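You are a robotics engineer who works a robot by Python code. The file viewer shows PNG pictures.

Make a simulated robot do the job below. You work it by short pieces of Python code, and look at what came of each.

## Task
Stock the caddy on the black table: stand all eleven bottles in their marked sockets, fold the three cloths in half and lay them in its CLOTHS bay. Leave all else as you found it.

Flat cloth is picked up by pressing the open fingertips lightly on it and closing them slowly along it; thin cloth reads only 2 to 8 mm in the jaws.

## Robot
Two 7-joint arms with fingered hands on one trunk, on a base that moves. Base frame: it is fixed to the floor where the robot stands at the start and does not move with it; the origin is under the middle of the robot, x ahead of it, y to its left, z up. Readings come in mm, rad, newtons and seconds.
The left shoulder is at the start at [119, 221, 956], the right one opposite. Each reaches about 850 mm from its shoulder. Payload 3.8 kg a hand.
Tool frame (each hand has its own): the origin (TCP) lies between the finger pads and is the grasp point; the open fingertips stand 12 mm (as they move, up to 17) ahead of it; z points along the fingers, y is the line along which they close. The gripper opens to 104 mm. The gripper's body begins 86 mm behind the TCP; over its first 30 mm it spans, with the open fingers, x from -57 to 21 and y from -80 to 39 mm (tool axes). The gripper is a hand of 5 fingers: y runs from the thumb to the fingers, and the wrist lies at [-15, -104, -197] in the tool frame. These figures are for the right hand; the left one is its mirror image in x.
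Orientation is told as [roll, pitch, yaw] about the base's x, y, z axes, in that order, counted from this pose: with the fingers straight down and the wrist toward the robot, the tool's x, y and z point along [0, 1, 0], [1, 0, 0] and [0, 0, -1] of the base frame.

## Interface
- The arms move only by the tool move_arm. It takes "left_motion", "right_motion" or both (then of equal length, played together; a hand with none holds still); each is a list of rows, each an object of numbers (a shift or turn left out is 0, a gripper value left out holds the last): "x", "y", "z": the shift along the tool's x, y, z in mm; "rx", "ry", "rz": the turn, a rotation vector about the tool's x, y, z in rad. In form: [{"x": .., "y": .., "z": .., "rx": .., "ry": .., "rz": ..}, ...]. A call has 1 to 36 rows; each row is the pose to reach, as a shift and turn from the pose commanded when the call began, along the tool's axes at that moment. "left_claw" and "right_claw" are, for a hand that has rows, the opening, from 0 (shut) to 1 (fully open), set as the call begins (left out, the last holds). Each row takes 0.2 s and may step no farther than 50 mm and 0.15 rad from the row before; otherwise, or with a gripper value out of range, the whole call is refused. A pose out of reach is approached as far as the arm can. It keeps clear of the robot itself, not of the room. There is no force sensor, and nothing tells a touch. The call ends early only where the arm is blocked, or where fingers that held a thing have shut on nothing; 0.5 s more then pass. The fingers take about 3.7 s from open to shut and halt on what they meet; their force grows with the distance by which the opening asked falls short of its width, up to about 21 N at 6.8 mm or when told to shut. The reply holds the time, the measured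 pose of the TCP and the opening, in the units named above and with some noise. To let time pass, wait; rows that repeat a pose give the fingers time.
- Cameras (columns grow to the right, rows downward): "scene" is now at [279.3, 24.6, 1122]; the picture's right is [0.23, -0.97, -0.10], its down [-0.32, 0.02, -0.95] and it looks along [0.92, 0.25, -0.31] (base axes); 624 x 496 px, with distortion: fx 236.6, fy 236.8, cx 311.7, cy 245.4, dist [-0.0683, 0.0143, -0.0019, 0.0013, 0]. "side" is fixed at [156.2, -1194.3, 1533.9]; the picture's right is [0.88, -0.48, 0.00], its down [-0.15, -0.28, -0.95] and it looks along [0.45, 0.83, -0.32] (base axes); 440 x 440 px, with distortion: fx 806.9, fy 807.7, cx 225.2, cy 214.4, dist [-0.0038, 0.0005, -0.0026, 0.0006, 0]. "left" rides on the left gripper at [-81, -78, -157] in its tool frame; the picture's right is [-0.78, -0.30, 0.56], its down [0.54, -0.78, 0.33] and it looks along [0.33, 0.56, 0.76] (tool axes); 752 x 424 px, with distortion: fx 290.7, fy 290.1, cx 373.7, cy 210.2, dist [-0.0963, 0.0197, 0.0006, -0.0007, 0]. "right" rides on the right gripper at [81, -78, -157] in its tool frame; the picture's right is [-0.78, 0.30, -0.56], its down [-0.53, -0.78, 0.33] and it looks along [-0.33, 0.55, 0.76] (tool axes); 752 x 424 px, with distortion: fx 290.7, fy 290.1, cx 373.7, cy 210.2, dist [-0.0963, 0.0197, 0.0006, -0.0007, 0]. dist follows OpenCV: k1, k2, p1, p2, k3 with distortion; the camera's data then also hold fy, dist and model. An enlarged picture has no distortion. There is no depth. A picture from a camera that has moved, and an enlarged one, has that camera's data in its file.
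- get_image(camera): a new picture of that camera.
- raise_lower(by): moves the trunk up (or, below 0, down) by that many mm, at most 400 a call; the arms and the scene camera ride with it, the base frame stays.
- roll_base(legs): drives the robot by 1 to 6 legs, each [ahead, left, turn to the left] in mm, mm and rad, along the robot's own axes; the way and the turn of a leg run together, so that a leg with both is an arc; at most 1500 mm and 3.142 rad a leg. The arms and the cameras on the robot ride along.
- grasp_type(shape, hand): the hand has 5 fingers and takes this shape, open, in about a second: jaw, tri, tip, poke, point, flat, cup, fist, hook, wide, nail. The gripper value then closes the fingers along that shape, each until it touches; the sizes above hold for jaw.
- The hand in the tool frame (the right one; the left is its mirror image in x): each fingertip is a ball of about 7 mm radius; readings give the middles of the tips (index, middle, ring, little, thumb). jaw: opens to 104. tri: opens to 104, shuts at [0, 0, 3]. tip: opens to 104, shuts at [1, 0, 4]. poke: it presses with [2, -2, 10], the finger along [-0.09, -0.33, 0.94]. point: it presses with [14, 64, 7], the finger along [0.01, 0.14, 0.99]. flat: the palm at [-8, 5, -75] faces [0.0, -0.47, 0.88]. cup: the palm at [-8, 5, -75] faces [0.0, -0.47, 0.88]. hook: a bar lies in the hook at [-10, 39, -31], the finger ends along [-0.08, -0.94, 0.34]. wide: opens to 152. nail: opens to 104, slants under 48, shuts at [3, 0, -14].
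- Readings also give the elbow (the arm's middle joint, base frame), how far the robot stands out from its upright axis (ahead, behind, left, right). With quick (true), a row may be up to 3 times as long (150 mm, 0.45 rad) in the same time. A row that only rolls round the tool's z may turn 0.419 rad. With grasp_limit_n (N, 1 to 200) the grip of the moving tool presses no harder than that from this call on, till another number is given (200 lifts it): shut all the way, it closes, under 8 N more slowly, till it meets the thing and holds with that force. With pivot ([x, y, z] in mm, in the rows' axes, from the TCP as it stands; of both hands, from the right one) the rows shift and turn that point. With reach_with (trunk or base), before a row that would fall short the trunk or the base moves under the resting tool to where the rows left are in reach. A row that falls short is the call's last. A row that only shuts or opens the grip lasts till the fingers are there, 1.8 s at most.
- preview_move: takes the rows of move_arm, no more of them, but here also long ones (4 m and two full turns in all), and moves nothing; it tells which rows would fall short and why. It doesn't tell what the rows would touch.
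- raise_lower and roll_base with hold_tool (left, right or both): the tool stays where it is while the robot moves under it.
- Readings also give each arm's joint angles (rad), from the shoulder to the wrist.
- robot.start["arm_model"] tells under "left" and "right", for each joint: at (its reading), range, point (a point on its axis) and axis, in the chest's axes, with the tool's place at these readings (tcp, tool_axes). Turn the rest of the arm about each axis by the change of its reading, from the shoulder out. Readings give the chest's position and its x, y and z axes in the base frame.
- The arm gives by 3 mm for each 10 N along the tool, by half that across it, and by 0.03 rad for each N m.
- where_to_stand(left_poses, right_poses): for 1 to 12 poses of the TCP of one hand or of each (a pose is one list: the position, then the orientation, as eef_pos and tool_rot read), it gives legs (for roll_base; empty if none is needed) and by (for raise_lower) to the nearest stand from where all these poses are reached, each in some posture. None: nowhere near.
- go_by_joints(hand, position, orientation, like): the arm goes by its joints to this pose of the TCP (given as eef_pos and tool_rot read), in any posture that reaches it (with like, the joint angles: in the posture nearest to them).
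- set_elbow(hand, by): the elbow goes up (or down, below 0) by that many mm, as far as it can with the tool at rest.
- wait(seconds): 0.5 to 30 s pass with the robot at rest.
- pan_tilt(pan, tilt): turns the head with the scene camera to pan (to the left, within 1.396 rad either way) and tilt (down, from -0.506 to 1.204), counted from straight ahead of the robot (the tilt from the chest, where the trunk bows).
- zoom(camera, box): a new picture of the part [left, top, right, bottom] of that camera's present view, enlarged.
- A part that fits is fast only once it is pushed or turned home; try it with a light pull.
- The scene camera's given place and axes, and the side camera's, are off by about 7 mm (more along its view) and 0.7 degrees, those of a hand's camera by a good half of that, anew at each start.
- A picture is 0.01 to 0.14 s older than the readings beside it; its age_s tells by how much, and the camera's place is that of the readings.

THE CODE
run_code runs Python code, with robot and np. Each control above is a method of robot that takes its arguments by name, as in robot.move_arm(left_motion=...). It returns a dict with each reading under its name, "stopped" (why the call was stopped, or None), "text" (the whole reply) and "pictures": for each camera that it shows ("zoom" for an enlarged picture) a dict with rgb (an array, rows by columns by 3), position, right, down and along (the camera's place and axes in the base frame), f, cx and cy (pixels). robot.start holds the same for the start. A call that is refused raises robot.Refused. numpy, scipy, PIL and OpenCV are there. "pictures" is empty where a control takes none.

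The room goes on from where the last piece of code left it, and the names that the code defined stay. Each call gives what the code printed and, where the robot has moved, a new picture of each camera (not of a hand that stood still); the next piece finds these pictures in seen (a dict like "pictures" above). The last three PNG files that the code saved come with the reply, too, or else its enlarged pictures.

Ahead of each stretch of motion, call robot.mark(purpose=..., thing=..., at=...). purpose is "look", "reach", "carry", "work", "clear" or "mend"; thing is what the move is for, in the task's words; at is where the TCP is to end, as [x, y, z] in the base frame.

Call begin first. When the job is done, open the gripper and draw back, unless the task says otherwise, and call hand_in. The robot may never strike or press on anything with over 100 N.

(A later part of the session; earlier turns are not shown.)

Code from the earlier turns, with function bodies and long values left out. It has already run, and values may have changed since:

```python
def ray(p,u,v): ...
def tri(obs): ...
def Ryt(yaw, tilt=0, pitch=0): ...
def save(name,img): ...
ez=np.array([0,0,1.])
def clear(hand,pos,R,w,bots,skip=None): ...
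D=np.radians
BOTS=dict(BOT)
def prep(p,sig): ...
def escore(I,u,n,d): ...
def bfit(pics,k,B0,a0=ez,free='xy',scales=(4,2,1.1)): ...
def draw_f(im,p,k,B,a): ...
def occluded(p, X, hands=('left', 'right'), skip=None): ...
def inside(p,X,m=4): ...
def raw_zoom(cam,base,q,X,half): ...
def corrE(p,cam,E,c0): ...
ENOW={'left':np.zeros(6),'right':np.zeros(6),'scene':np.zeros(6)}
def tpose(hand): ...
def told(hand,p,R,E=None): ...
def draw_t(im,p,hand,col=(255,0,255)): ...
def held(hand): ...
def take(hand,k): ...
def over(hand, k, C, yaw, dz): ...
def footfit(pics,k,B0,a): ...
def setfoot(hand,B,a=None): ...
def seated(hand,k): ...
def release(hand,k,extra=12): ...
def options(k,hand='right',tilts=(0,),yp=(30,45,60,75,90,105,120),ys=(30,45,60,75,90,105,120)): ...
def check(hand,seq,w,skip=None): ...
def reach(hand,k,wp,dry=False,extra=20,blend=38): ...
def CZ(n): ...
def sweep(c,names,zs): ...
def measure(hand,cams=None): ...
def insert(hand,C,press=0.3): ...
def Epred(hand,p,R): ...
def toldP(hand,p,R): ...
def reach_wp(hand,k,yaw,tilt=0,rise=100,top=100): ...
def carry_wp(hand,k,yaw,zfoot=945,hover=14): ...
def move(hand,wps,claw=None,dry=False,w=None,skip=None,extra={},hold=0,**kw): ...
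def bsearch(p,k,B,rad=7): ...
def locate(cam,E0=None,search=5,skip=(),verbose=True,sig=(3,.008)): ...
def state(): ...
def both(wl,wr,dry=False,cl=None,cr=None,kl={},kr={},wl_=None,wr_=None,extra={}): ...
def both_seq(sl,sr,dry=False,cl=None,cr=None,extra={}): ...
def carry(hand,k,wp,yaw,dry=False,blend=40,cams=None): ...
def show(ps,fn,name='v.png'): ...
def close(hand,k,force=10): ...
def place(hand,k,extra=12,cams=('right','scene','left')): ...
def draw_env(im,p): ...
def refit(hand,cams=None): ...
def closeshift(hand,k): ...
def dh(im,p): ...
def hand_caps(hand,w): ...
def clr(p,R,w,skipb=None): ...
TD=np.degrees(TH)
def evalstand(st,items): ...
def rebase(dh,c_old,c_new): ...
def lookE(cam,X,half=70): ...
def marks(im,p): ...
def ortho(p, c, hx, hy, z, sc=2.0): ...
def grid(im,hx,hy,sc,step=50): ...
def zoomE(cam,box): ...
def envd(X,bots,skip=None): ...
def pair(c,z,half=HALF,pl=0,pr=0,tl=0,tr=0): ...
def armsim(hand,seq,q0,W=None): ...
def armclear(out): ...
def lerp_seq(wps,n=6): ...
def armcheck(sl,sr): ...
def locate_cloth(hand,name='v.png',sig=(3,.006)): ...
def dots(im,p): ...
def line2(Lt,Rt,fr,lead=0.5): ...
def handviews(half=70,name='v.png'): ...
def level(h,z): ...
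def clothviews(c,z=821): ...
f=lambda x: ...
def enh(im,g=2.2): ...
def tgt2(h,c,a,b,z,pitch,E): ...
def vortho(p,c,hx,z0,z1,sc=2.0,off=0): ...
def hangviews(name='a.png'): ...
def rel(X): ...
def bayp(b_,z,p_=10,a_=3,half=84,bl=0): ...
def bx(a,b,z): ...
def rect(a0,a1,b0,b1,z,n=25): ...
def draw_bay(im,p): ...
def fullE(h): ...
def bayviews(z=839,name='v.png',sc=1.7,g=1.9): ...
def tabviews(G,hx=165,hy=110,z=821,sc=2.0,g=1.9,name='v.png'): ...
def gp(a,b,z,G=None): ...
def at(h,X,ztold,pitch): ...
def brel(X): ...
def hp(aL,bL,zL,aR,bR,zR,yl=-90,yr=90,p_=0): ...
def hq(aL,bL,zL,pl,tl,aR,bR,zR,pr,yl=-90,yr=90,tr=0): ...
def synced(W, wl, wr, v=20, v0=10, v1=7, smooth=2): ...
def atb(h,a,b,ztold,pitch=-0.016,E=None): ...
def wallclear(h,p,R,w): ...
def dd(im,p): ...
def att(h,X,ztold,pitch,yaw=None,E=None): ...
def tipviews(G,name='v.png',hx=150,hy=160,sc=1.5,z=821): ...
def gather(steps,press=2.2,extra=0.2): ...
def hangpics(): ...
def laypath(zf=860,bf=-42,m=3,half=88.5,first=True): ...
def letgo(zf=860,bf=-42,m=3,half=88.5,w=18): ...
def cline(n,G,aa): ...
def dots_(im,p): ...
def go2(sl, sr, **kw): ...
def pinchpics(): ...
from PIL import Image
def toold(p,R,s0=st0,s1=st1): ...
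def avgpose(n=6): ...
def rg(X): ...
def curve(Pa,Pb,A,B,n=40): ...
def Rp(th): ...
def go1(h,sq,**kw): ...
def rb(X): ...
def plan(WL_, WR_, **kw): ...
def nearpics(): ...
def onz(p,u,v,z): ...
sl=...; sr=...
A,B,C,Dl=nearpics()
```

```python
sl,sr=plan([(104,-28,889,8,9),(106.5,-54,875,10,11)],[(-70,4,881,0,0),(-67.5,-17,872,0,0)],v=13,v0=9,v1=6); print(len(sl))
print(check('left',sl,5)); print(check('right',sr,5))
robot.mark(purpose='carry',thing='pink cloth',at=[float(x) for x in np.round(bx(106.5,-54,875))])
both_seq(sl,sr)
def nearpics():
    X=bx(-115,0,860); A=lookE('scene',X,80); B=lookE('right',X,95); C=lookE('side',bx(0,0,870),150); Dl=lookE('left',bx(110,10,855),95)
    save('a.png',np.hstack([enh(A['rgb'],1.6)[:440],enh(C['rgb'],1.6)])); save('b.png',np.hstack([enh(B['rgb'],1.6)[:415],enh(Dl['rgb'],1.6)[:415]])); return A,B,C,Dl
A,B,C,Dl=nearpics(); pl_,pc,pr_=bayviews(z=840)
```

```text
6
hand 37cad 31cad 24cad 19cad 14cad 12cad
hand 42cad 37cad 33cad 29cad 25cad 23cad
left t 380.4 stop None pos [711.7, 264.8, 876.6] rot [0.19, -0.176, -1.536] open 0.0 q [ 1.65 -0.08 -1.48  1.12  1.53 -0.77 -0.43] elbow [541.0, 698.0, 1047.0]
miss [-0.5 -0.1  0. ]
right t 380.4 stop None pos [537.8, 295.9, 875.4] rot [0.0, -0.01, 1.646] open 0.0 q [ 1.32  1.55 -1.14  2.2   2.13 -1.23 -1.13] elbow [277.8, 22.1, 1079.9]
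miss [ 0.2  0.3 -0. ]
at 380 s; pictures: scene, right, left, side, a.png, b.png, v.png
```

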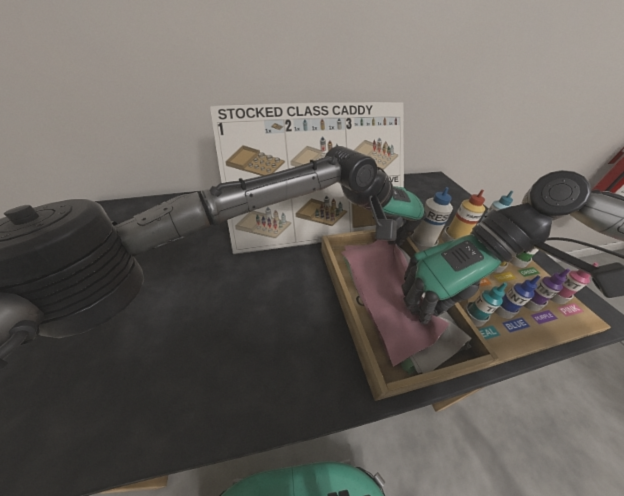

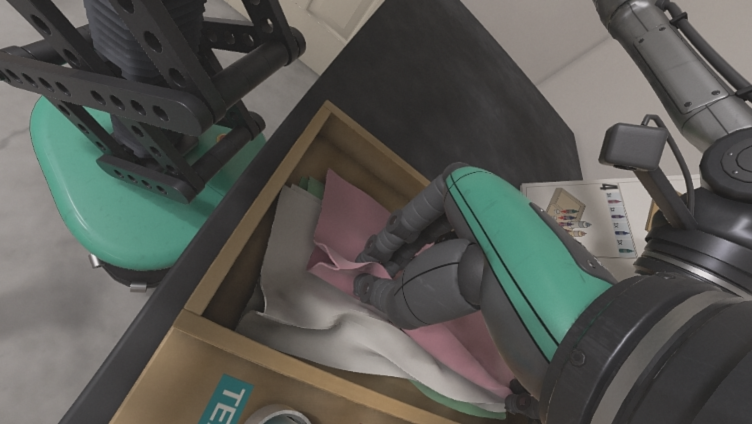

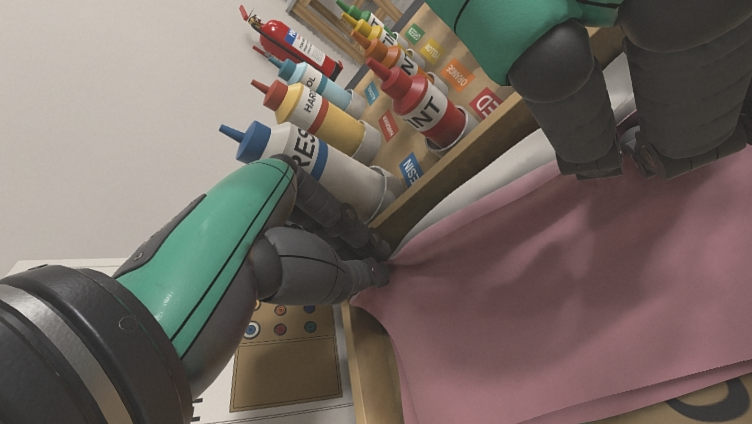

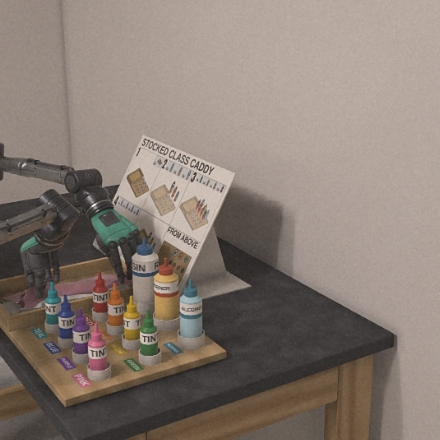

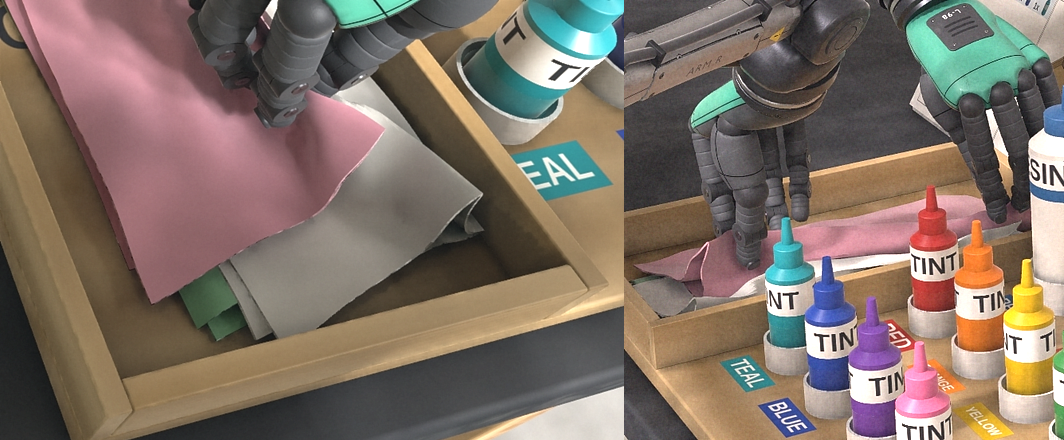

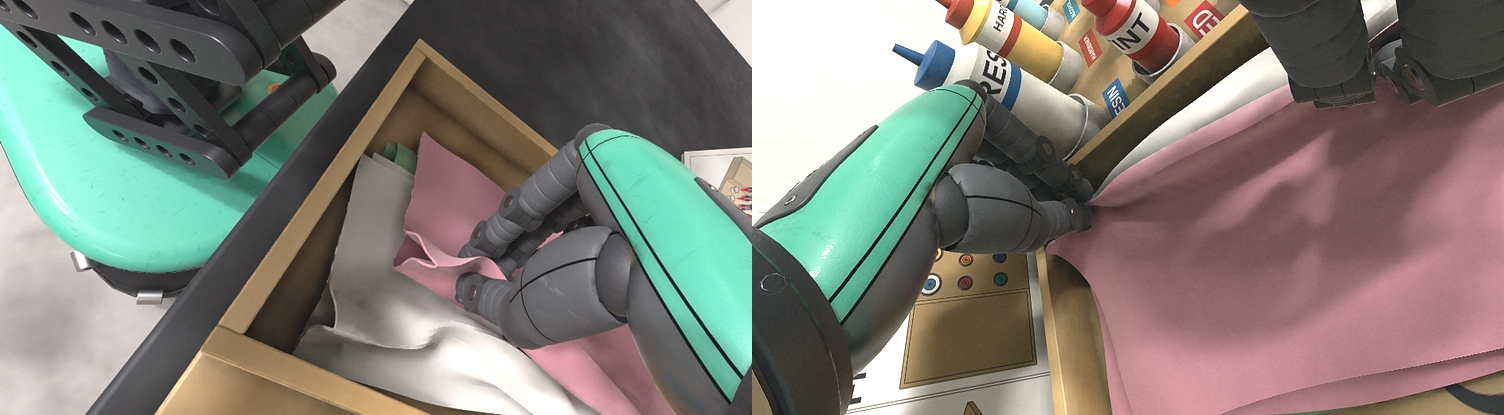

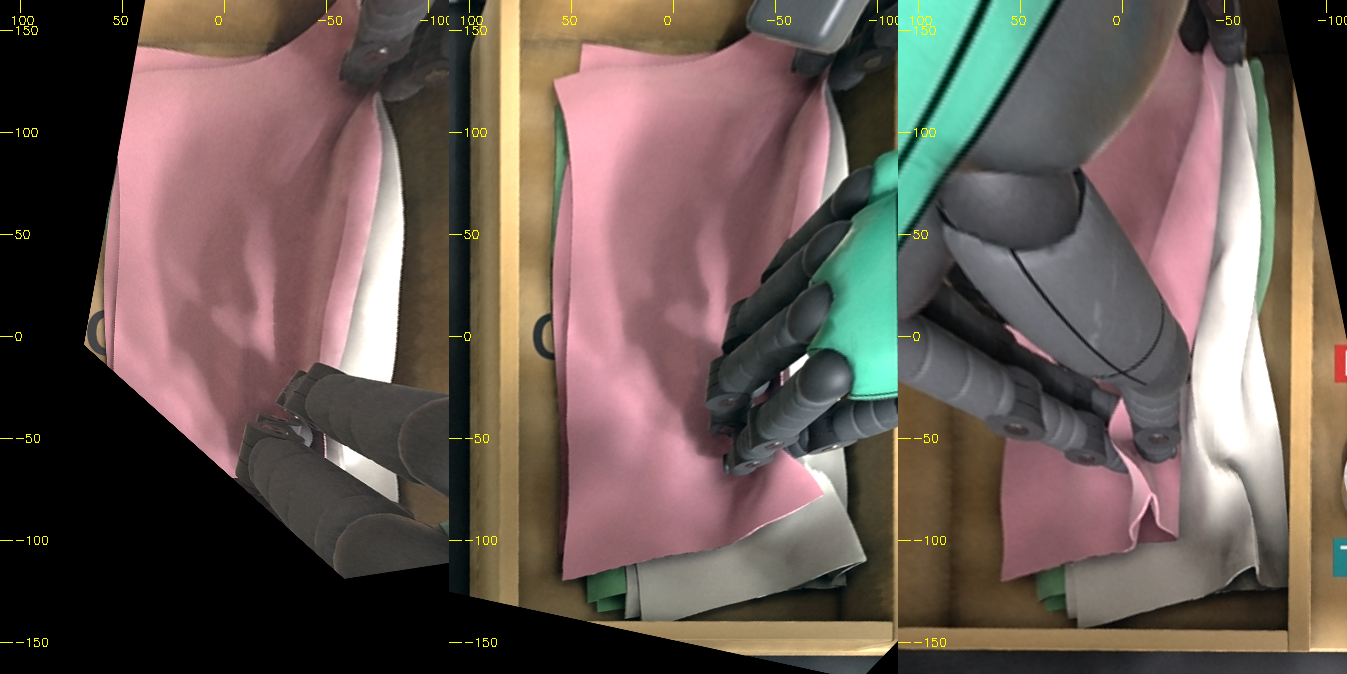

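```python
WL_=[(106.5,-54,876,10,11),(106,-54,881,10,11),(105,-53,889,10,11),(103,-51,897,10,10),(101,-49,903,10,9),(100,-48,906,10,9)]
WR_=[(-67.5,-17,873,-1,0),(-67.5,-19,878,-4,0),(-68,-25,883,-8,0),(-69,-35,884,-11,0),(-70,-45,882,-12,0),(-71,-52,879,-12,0)]
sl=[told('left',bx(*w[:3]),Ryt(D(TD-90),D(w[4]),D(w[3]))) for w in WL_]; sr=[told('right',bx(*w[:3]),Ryt(D(TD+90),D(w[4]),D(w[3]))) for w in WR_]
ok=both_seq(sl,sr,dry=True,cl=16/104,cr=15/104)
if ok:
    robot.mark(purpose='work',thing='pink cloth',at=[float(x) for x in np.round(bx(-71,-52,879))])
    both_seq(sl,sr,cl=16/104,cr=15/104); A,B,C,Dl=nearpics(); pl_,pc,pr_=bayviews(z=845)
```

```text
L hand 9cad 10cad 12res 14res 16res 17res
R hand 23cad 26cad 30cad 30cad 20cad 13cad
between [21, 22, 28, 41, 56, 65]
every row is in reach
left t 381.9 stop None pos [705.7, 269.9, 907.6] rot [0.161, -0.178, -1.531] open 16.4 q [ 1.73 -0.05 -1.5   1.16  1.63 -0.79 -0.4 ] elbow [545.0, 706.1, 1071.0]
miss [ 0.5 -0.4  0.1]
right t 381.9 stop None pos [536.9, 260.3, 882.3] rot [-0.007, 0.191, 1.637] open 15.8 q [ 1.35  1.56 -1.09  2.23  1.97 -1.35 -1.03] elbow [276.0, 22.0, 1084.3]
miss [-0.3 -0.  -0.2]
at 382 s; pictures: scene, right, left, side, a.png, b.png, v.png
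```

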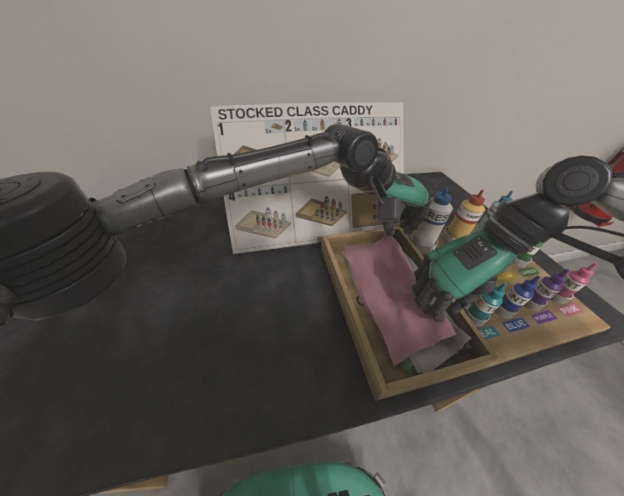

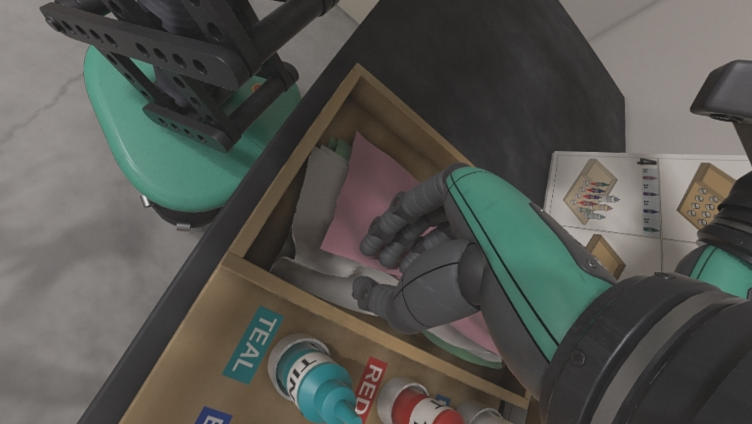

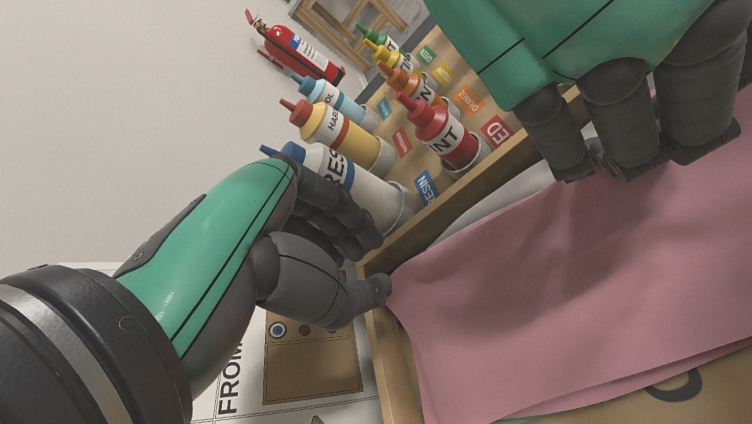

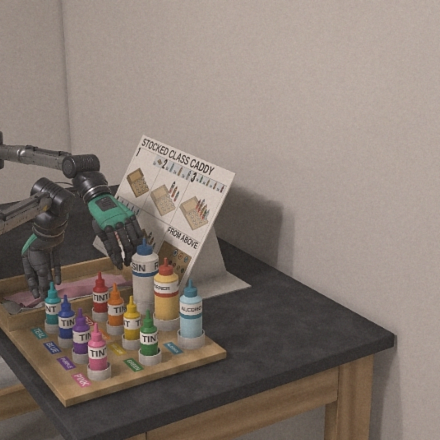

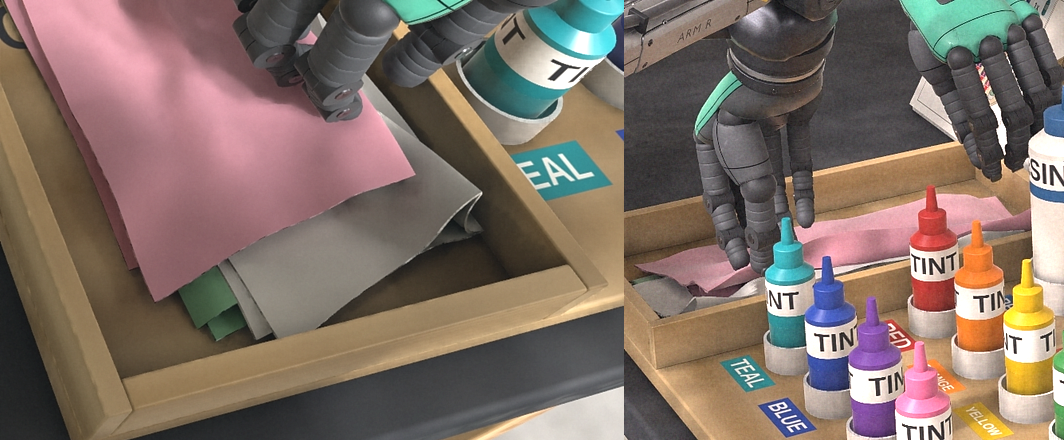

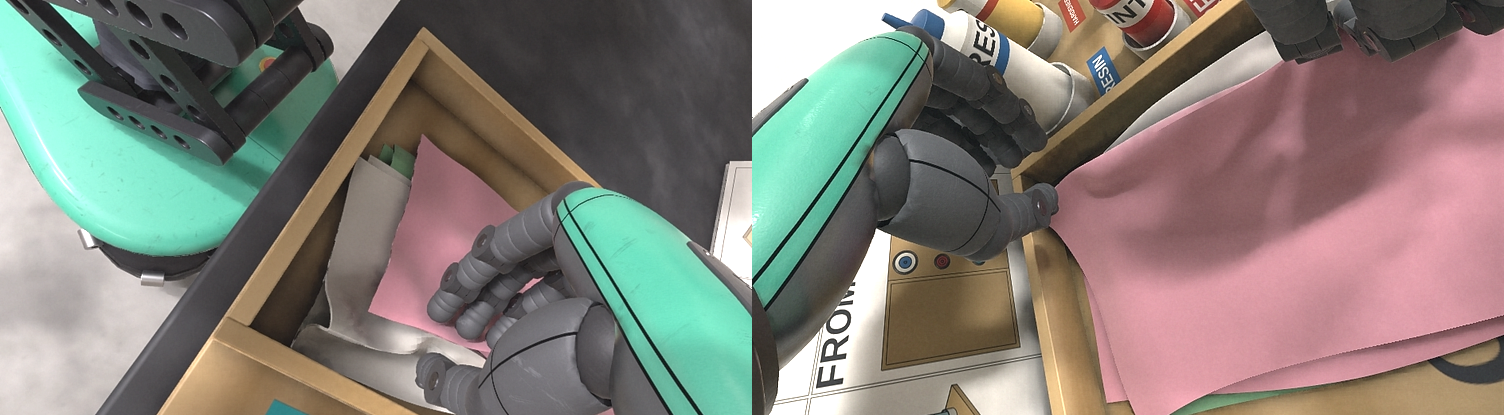

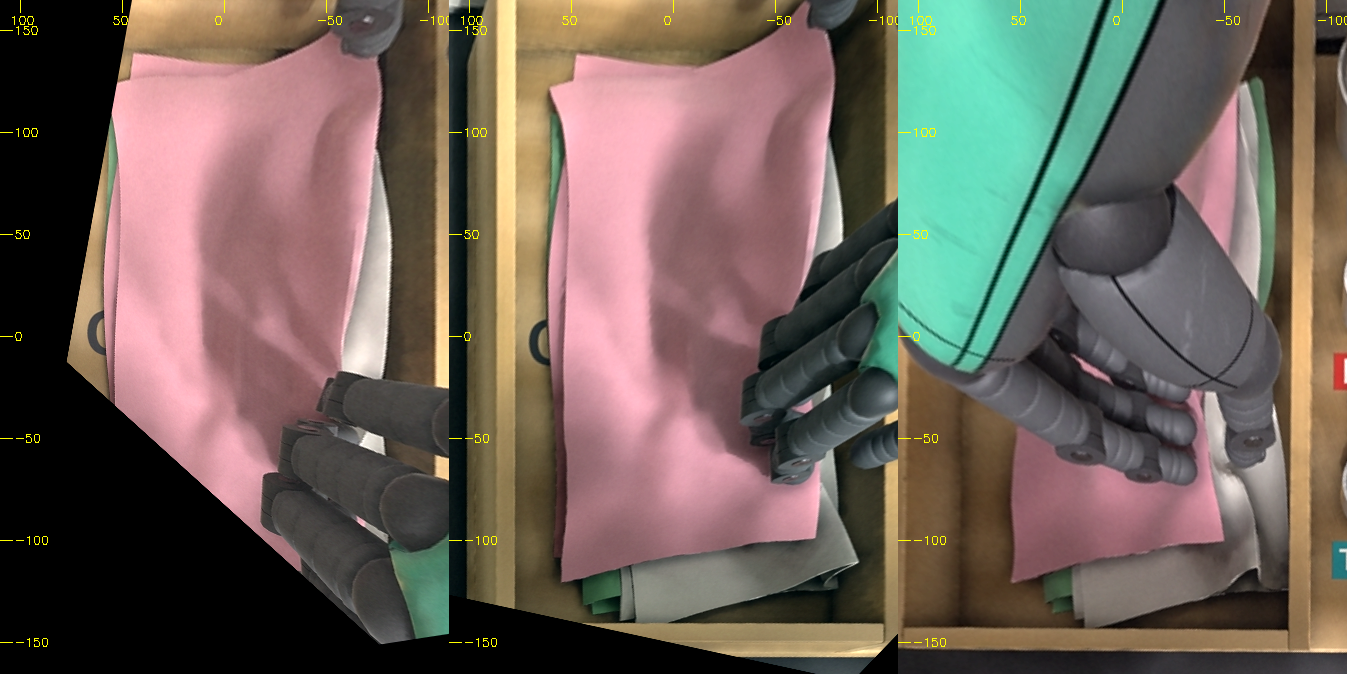

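```python
X=bx(135,-50,862)
A=lookE('scene',X,45); C=lookE('side',X,45); Dl=lookE('left',X,45); B=lookE('right',X,45)
save('a.png',np.hstack([enh(A['rgb'],1.6)[:440],enh(C['rgb'],1.6)])); save('b.png',np.hstack([enh(B['rgb'],1.6)[:415],enh(Dl['rgb'],1.6)[:415]]))
```

```text
at 382 s; pictures: a.png, b.png
```

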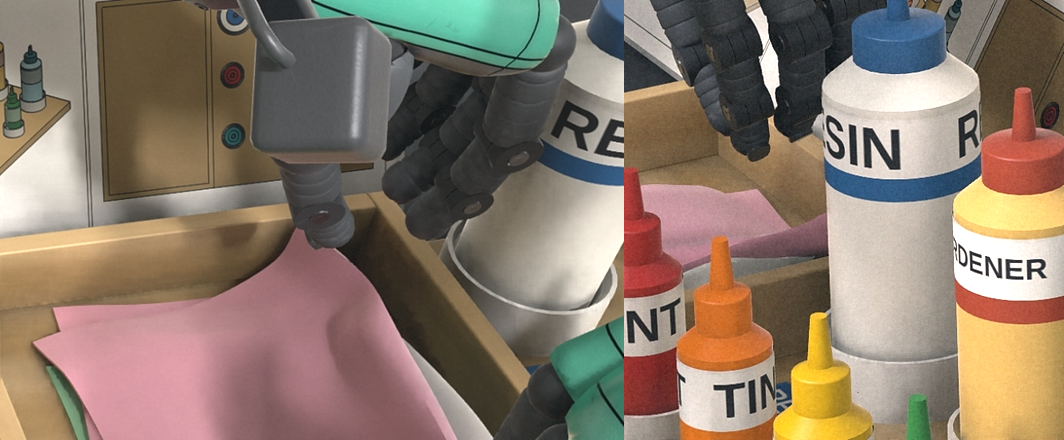

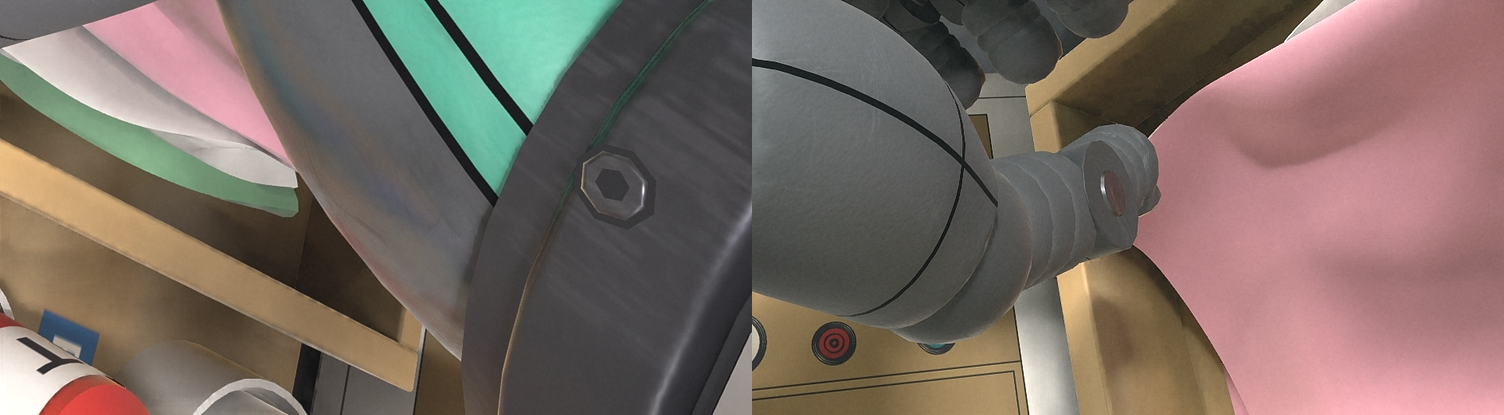

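```python
o,d_=ray(A,298,230)
for z in (855,860,865,870,875): print(z,rb(onz(A,298,230,z)))
print('rim',rb(onz(A,280,220,867)),rb(onz(A,280,206,867)))
print(rb(tri([(A,298,230),(Dl,382,247)])[0]),tri([(A,298,230),(Dl,382,247)])[1])
print('side pt',[rb(onz(C,826-624,214,z)) for z in (855,860,865,870)])
```

```text
855 [152.7 -57.  855. ]
860 [147.4 -53.2 860. ]
865 [142.2 -49.3 865. ]
870 [136.9 -45.4 870. ]
875 [131.7 -41.6 875. ]
rim [146.8 -43.5 867. ] [154.7 -47.2 867. ]
[ 90.5  -9.9 914.9] [1.0, 1.0]
side pt [array([139.2, -27.5, 855. ]), array([134.2, -38.2, 860. ]), array([129.2, -48.8, 865. ]), array([124.2, -59.5, 870. ])]
at 382 s; pictures: none, as the robot has not moved
```

```python
sl,sr=plan([(97,-38,935,8,7)],[(-73,-44,910,-9,0)],v=14,v0=8,v1=10); print(len(sl))
robot.mark(purpose='clear',thing='pink cloth',at=[600.,520.,1010.])
both_seq(sl,sr); A,B,C,Dl=nearpics(); pl_,pc,pr_=bayviews(z=848)
```

```text
3
left t 382.9 stop None pos [701.4, 280.4, 937.2] rot [0.12, -0.141, -1.525] open 16.4 q [ 1.78 -0.05 -1.45  1.15  1.68 -0.89 -0.39] elbow [545.1, 706.8, 1086.0]
miss [-0.2  0.3  0.7]
right t 382.9 stop None pos [535.2, 268.6, 913.7] rot [-0.009, 0.147, 1.637] open 15.8 q [ 1.39  1.56 -1.04  2.22  2.06 -1.4  -1.  ] elbow [276.0, 21.8, 1086.9]
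miss [-0.1  0.5  0.1]
at 383 s; pictures: scene, right, left, side, a.png, b.png, v.png
```

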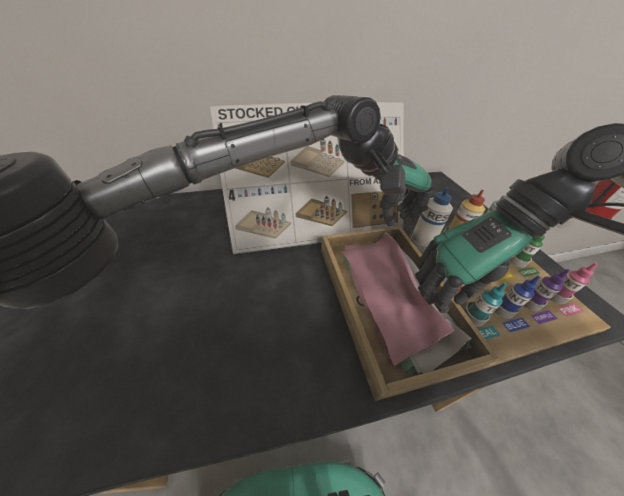

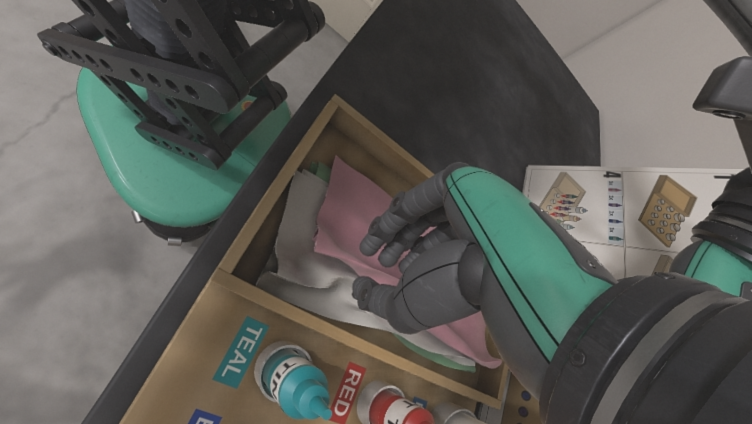

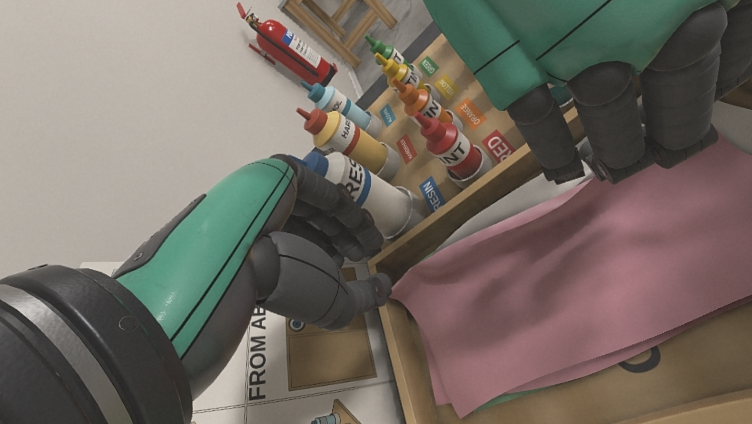

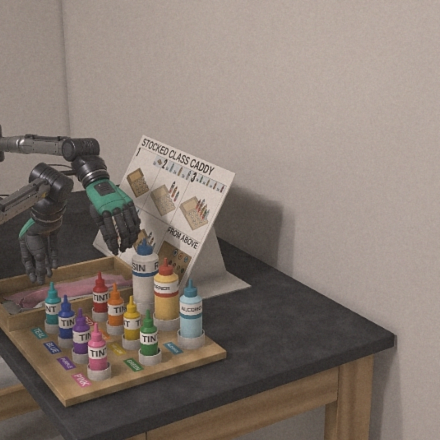

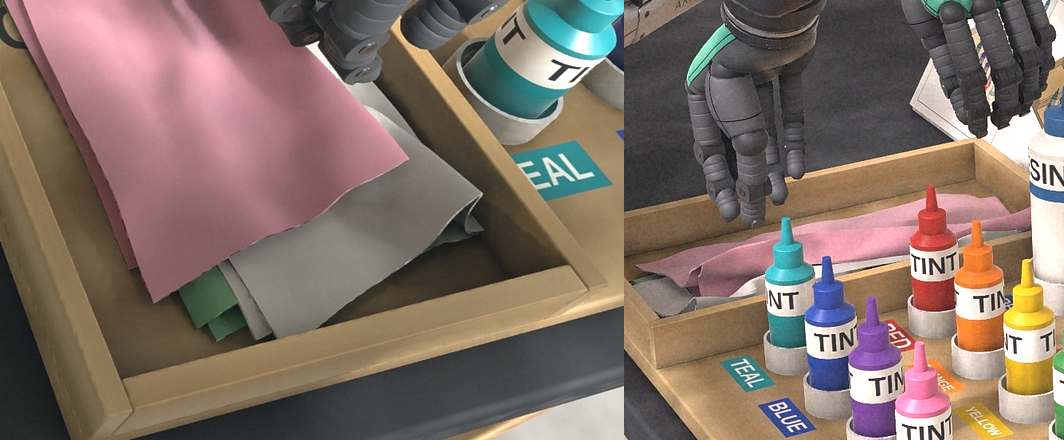

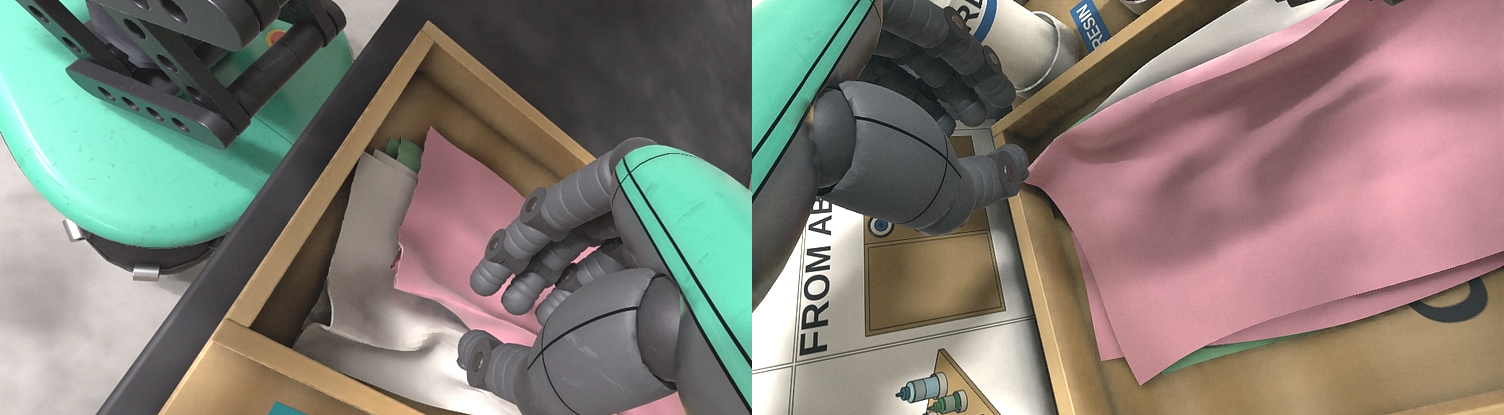

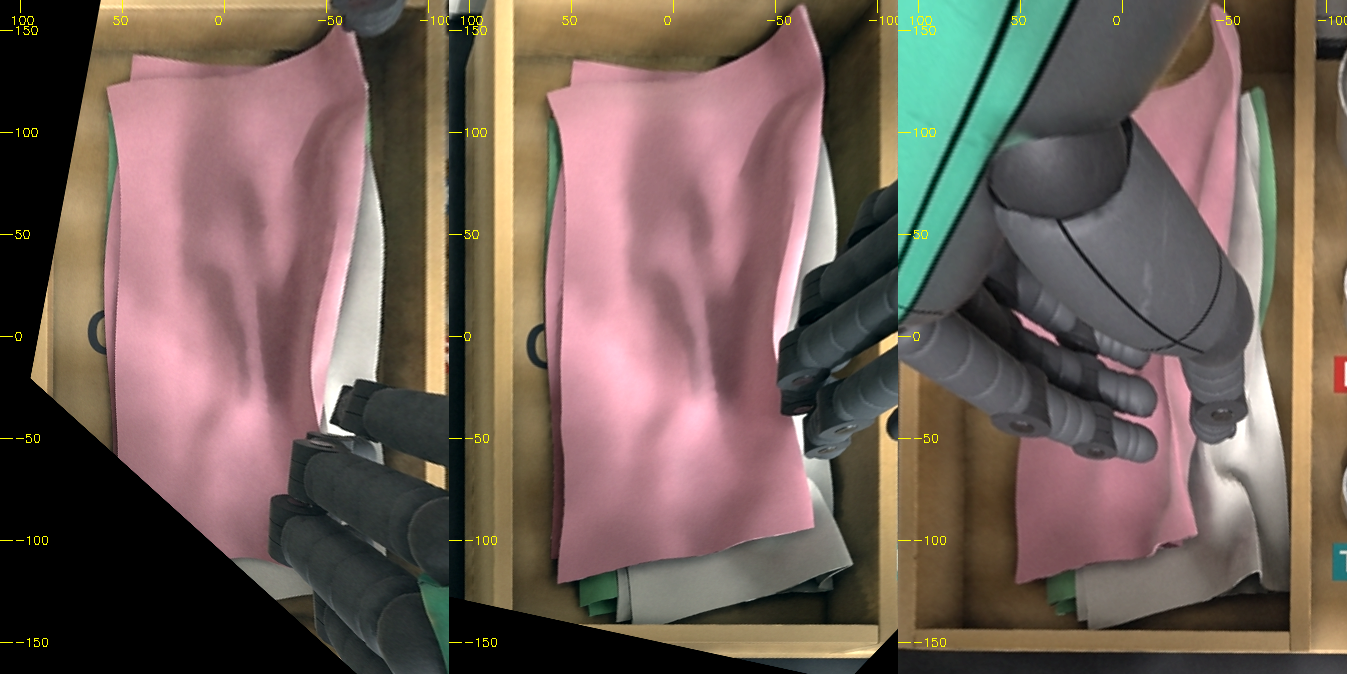

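```python
print('near fold corner',rb(tri([(A,409,159),(B,394,288),(C,722-624,238)])[0]),tri([(A,409,159),(B,394,288),(C,722-624,238)])[1])
print('near fold corner2',rb(tri([(A,409,159),(B,394,288)])[0]))
C2=lookE('side',bx(-70,-30,860),60); C3=lookE('side',bx(50,-40,860),70); B2=lookE('right',bx(-90,-35,860),45)
save('a.png',np.hstack([np.array(Image.fromarray(enh(c_['rgb'],1.7)).resize((700,700),Image.LANCZOS)) for c_ in (C2,C3)])); save('b.png',enh(B2['rgb'],1.7))
```

```text
near fold corner [-99.9 -43.9 887. ] [7.2, 6.6, 12.7]
near fold corner2 [-103.9  -44.4  878.7]
at 383 s; pictures: a.png, b.png
```

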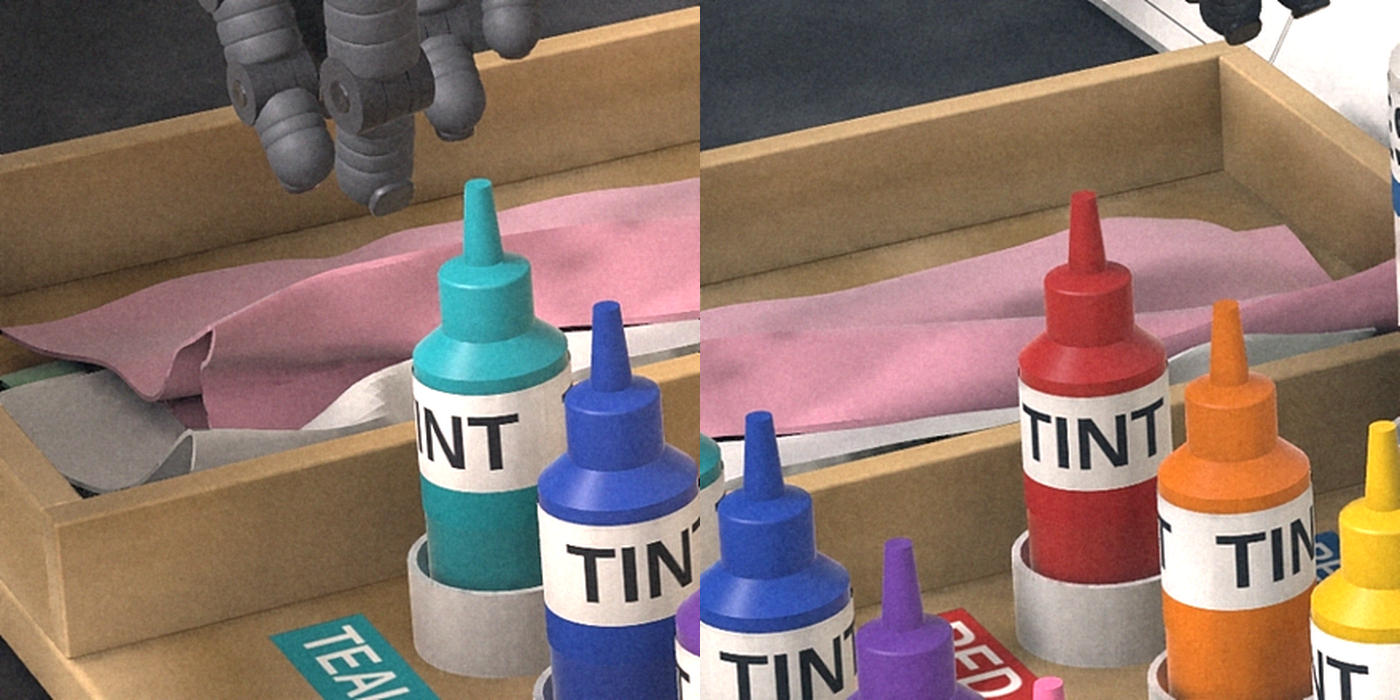

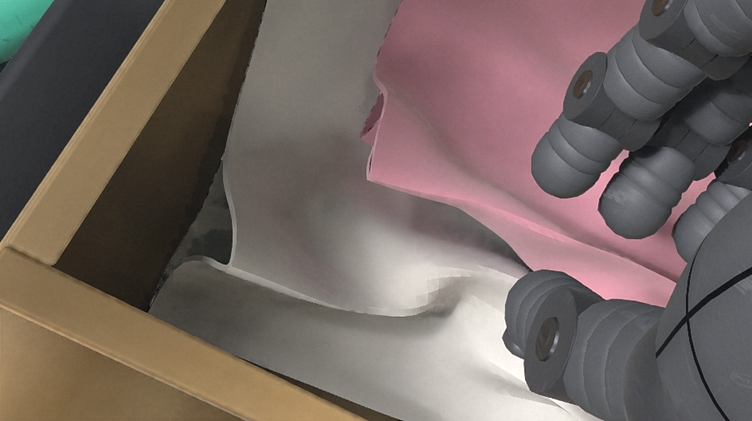

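```python
WL_=[(75,-30,905,4,2),(62,-33,878,2,0),(60,-37,857,1,0)]
WR_=[(-80,-36,897,-6,0),(-82,-39,878,-5,0),(-82,-44,857,-4,0)]
sl,sr=plan(WL_,WR_,v=16,v0=10,v1=4); sl+=sl[-1:]; sr+=sr[-1:]; print(len(sl))
print([wallclear('left',*[(p+ENOW['left'][:3]),R],16) for p,R in sl],[wallclear('right',p+ENOW['right'][:3],R,16) for p,R in sr])
ok=both_seq(sl,sr,dry=True)
```

```text
8
[60.8, 52.6, 44.2, 35.6, 25.9, 15.1, 12.3, 12.3] [41.0, 38.9, 34.9, 28.8, 22.4, 15.8, 13.6, 13.6]
L hand 32res 31res 32res 30res 24res 12cad 8cad 8cad
R hand 41cad 39cad 35cad 28cad 22cad 11cad 7cad 7cad
between [67, 63, 61, 57, 56, 56, 56, 56]
every row is in reach
at 383 s; pictures: scene, side
```

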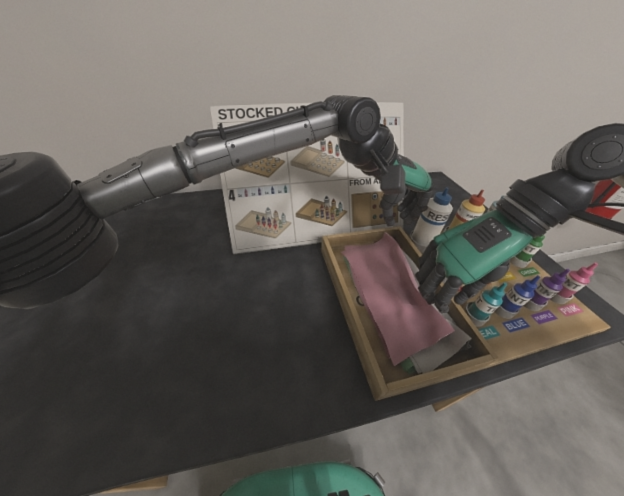

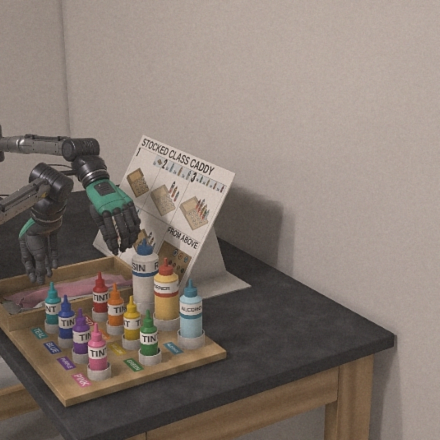

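```python
WL_=[(88,-35,925,6,5),(76,-33,910,4,3),(66,-33,894,3,1),(61,-35,880,2,0),(60,-38,869,2,0),(60,-40,861,2,0),(60,-41,857,2,0),(60,-41,857,2,0)]
WR_=[(-76,-38,908,-7,0),(-80,-31,904,-5,0),(-83,-28,897,-4,0),(-84,-32,886,-3,0),(-84,-38,873,-3,0),(-84,-42,862,-3,0),(-84,-43,857,-3,0),(-84,-43,857,-3,0)]
sl=[told('left',bx(*w[:3]),Ryt(D(TD-90),D(w[4]),D(w[3]))) for w in WL_]; sr=[told('right',bx(*w[:3]),Ryt(D(TD+90),D(w[4]),D(w[3]))) for w in WR_]
print(check('left',sl,4)); print(check('right',sr,4))
robot.mark(purpose='work',thing='pink cloth',at=[float(x) for x in np.round(bx(-84,-43,857))])
both_seq(sl,sr,cl=0.0,cr=0.0); A,B,C,Dl=nearpics(); pl_,pc,pr_=bayviews(z=845)
```

```text
hand 33res 31res 31res 23res 19res 12cad 8cad 8cad
hand 44cad 46cad 46cad 37cad 24cad 13cad 8cad 8cad
left t 384.9 stop None pos [664.2, 274.6, 858.1] rot [-0.009, -0.044, -1.503] open 0.0 q [ 1.69 -0.11 -1.54  1.12  1.68 -0.91 -0.33] elbow [541.0, 690.1, 1055.9]
miss [-0.7 -0.2 -0.4]
right t 384.9 stop None pos [524.1, 268.1, 860.1] rot [-0.011, 0.038, 1.644] open 0.0 q [ 1.28  1.65 -1.14  2.23  2.11 -1.21 -1.21] elbow [252.9, 20.8, 1091.9]
miss [-0.1 -0.3 -0.5]
at 392 s; pictures: scene, right, left, side, a.png, b.png, v.png
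```

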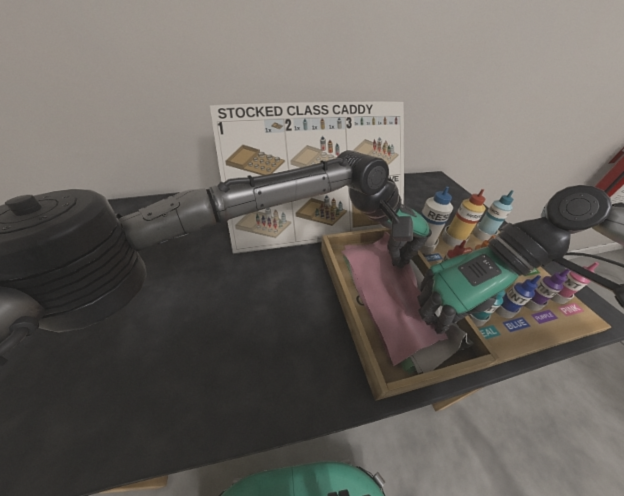

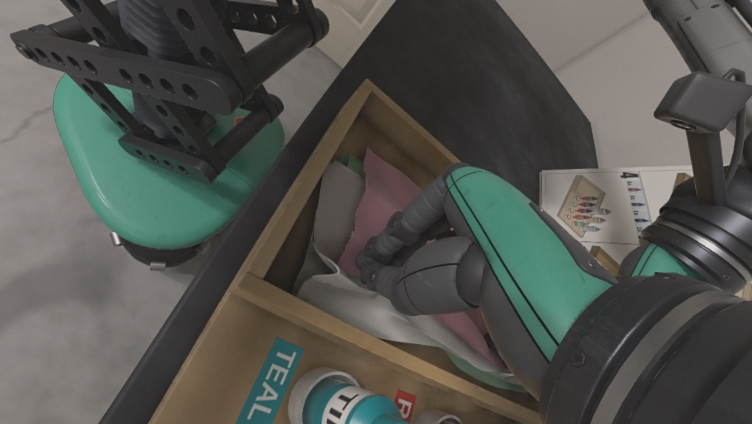

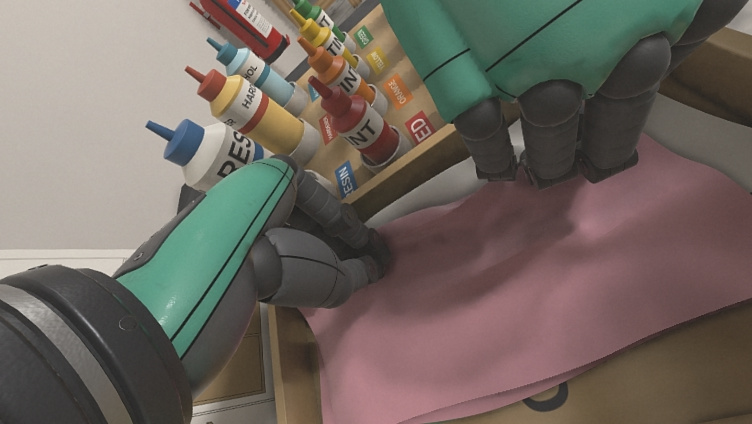

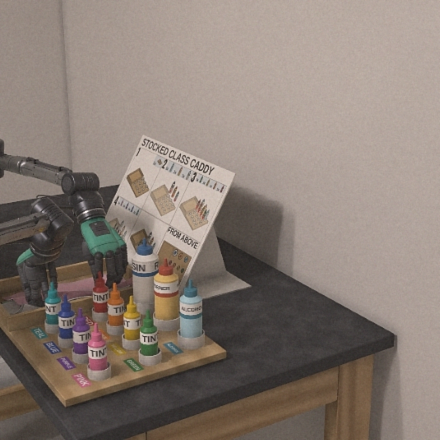

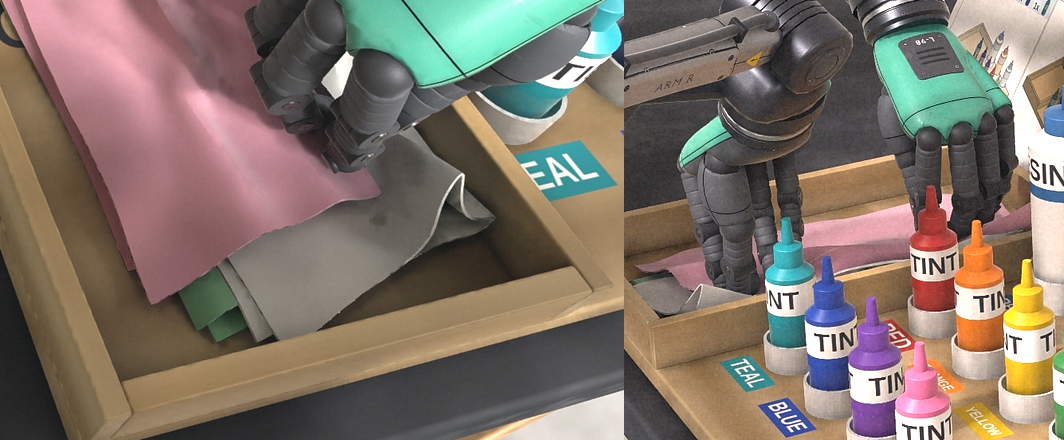

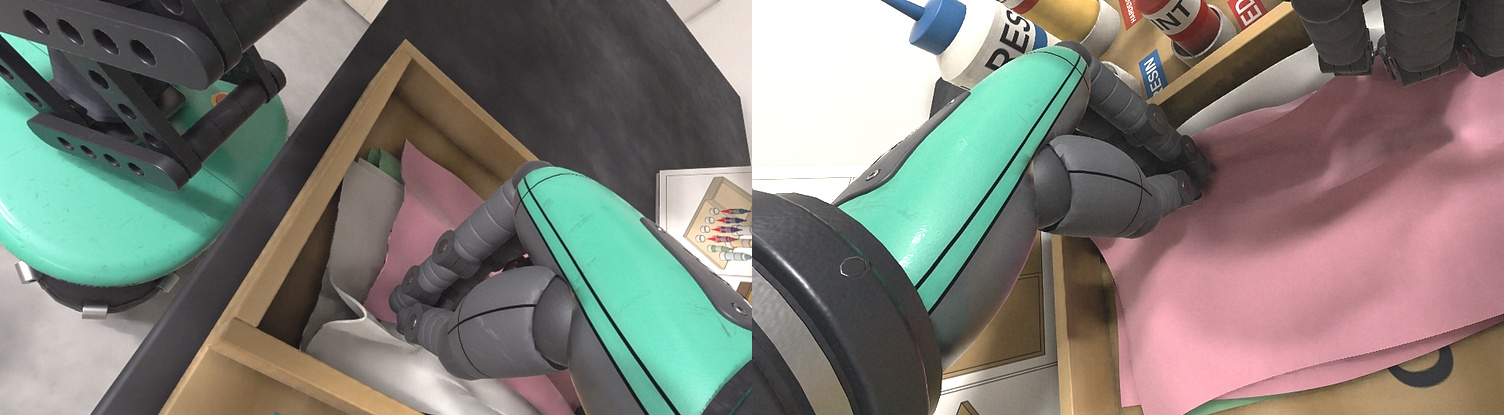

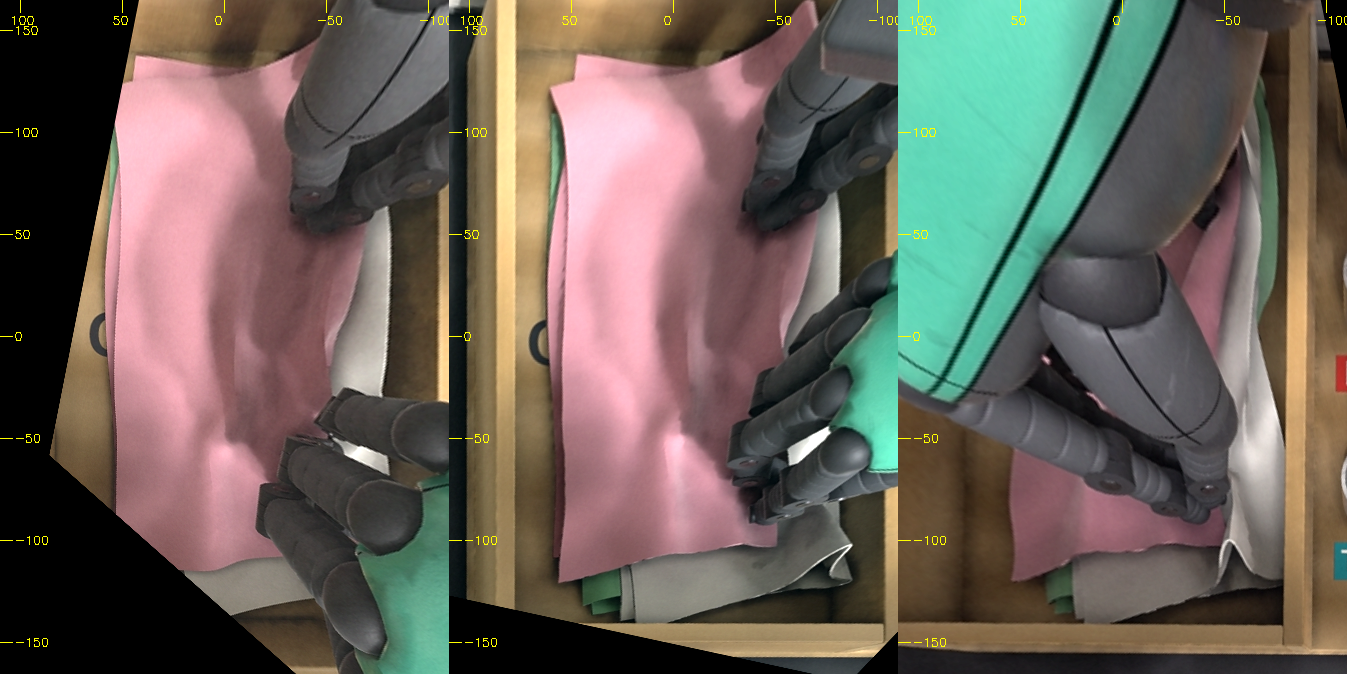

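```python
sl,sr=plan([(60,-40,872,2,0),(58,-20,915,2,0)],[(-84,-43,872,-3,0),(-88,-25,915,-3,0)],v=18,v0=7,v1=14); print(len(sl))
robot.mark(purpose='clear',thing='pink cloth',at=[600.,520.,1010.])
both_seq(sl,sr); A,B,C,Dl=nearpics(); pl_,pc,pr_=bayviews(z=848)
```

```text
5
left t 394.1 stop None pos [662.4, 295.9, 917.2] rot [-0.005, -0.035, -1.503] open 0.0 q [ 1.79 -0.03 -1.49  1.22  1.72 -0.99 -0.28] elbow [546.0, 712.0, 1086.1]
miss [0.9 0.3 0.7]
right t 394.1 stop None pos [519.4, 286.7, 919.0] rot [-0.005, 0.044, 1.641] open 0.0 q [ 1.36  1.62 -1.02  2.26  2.17 -1.32 -1.05] elbow [260.0, 21.0, 1093.0]
miss [0.4 0.6 0.4]
at 401 s; pictures: scene, right, left, side, a.png, b.png, v.png
```

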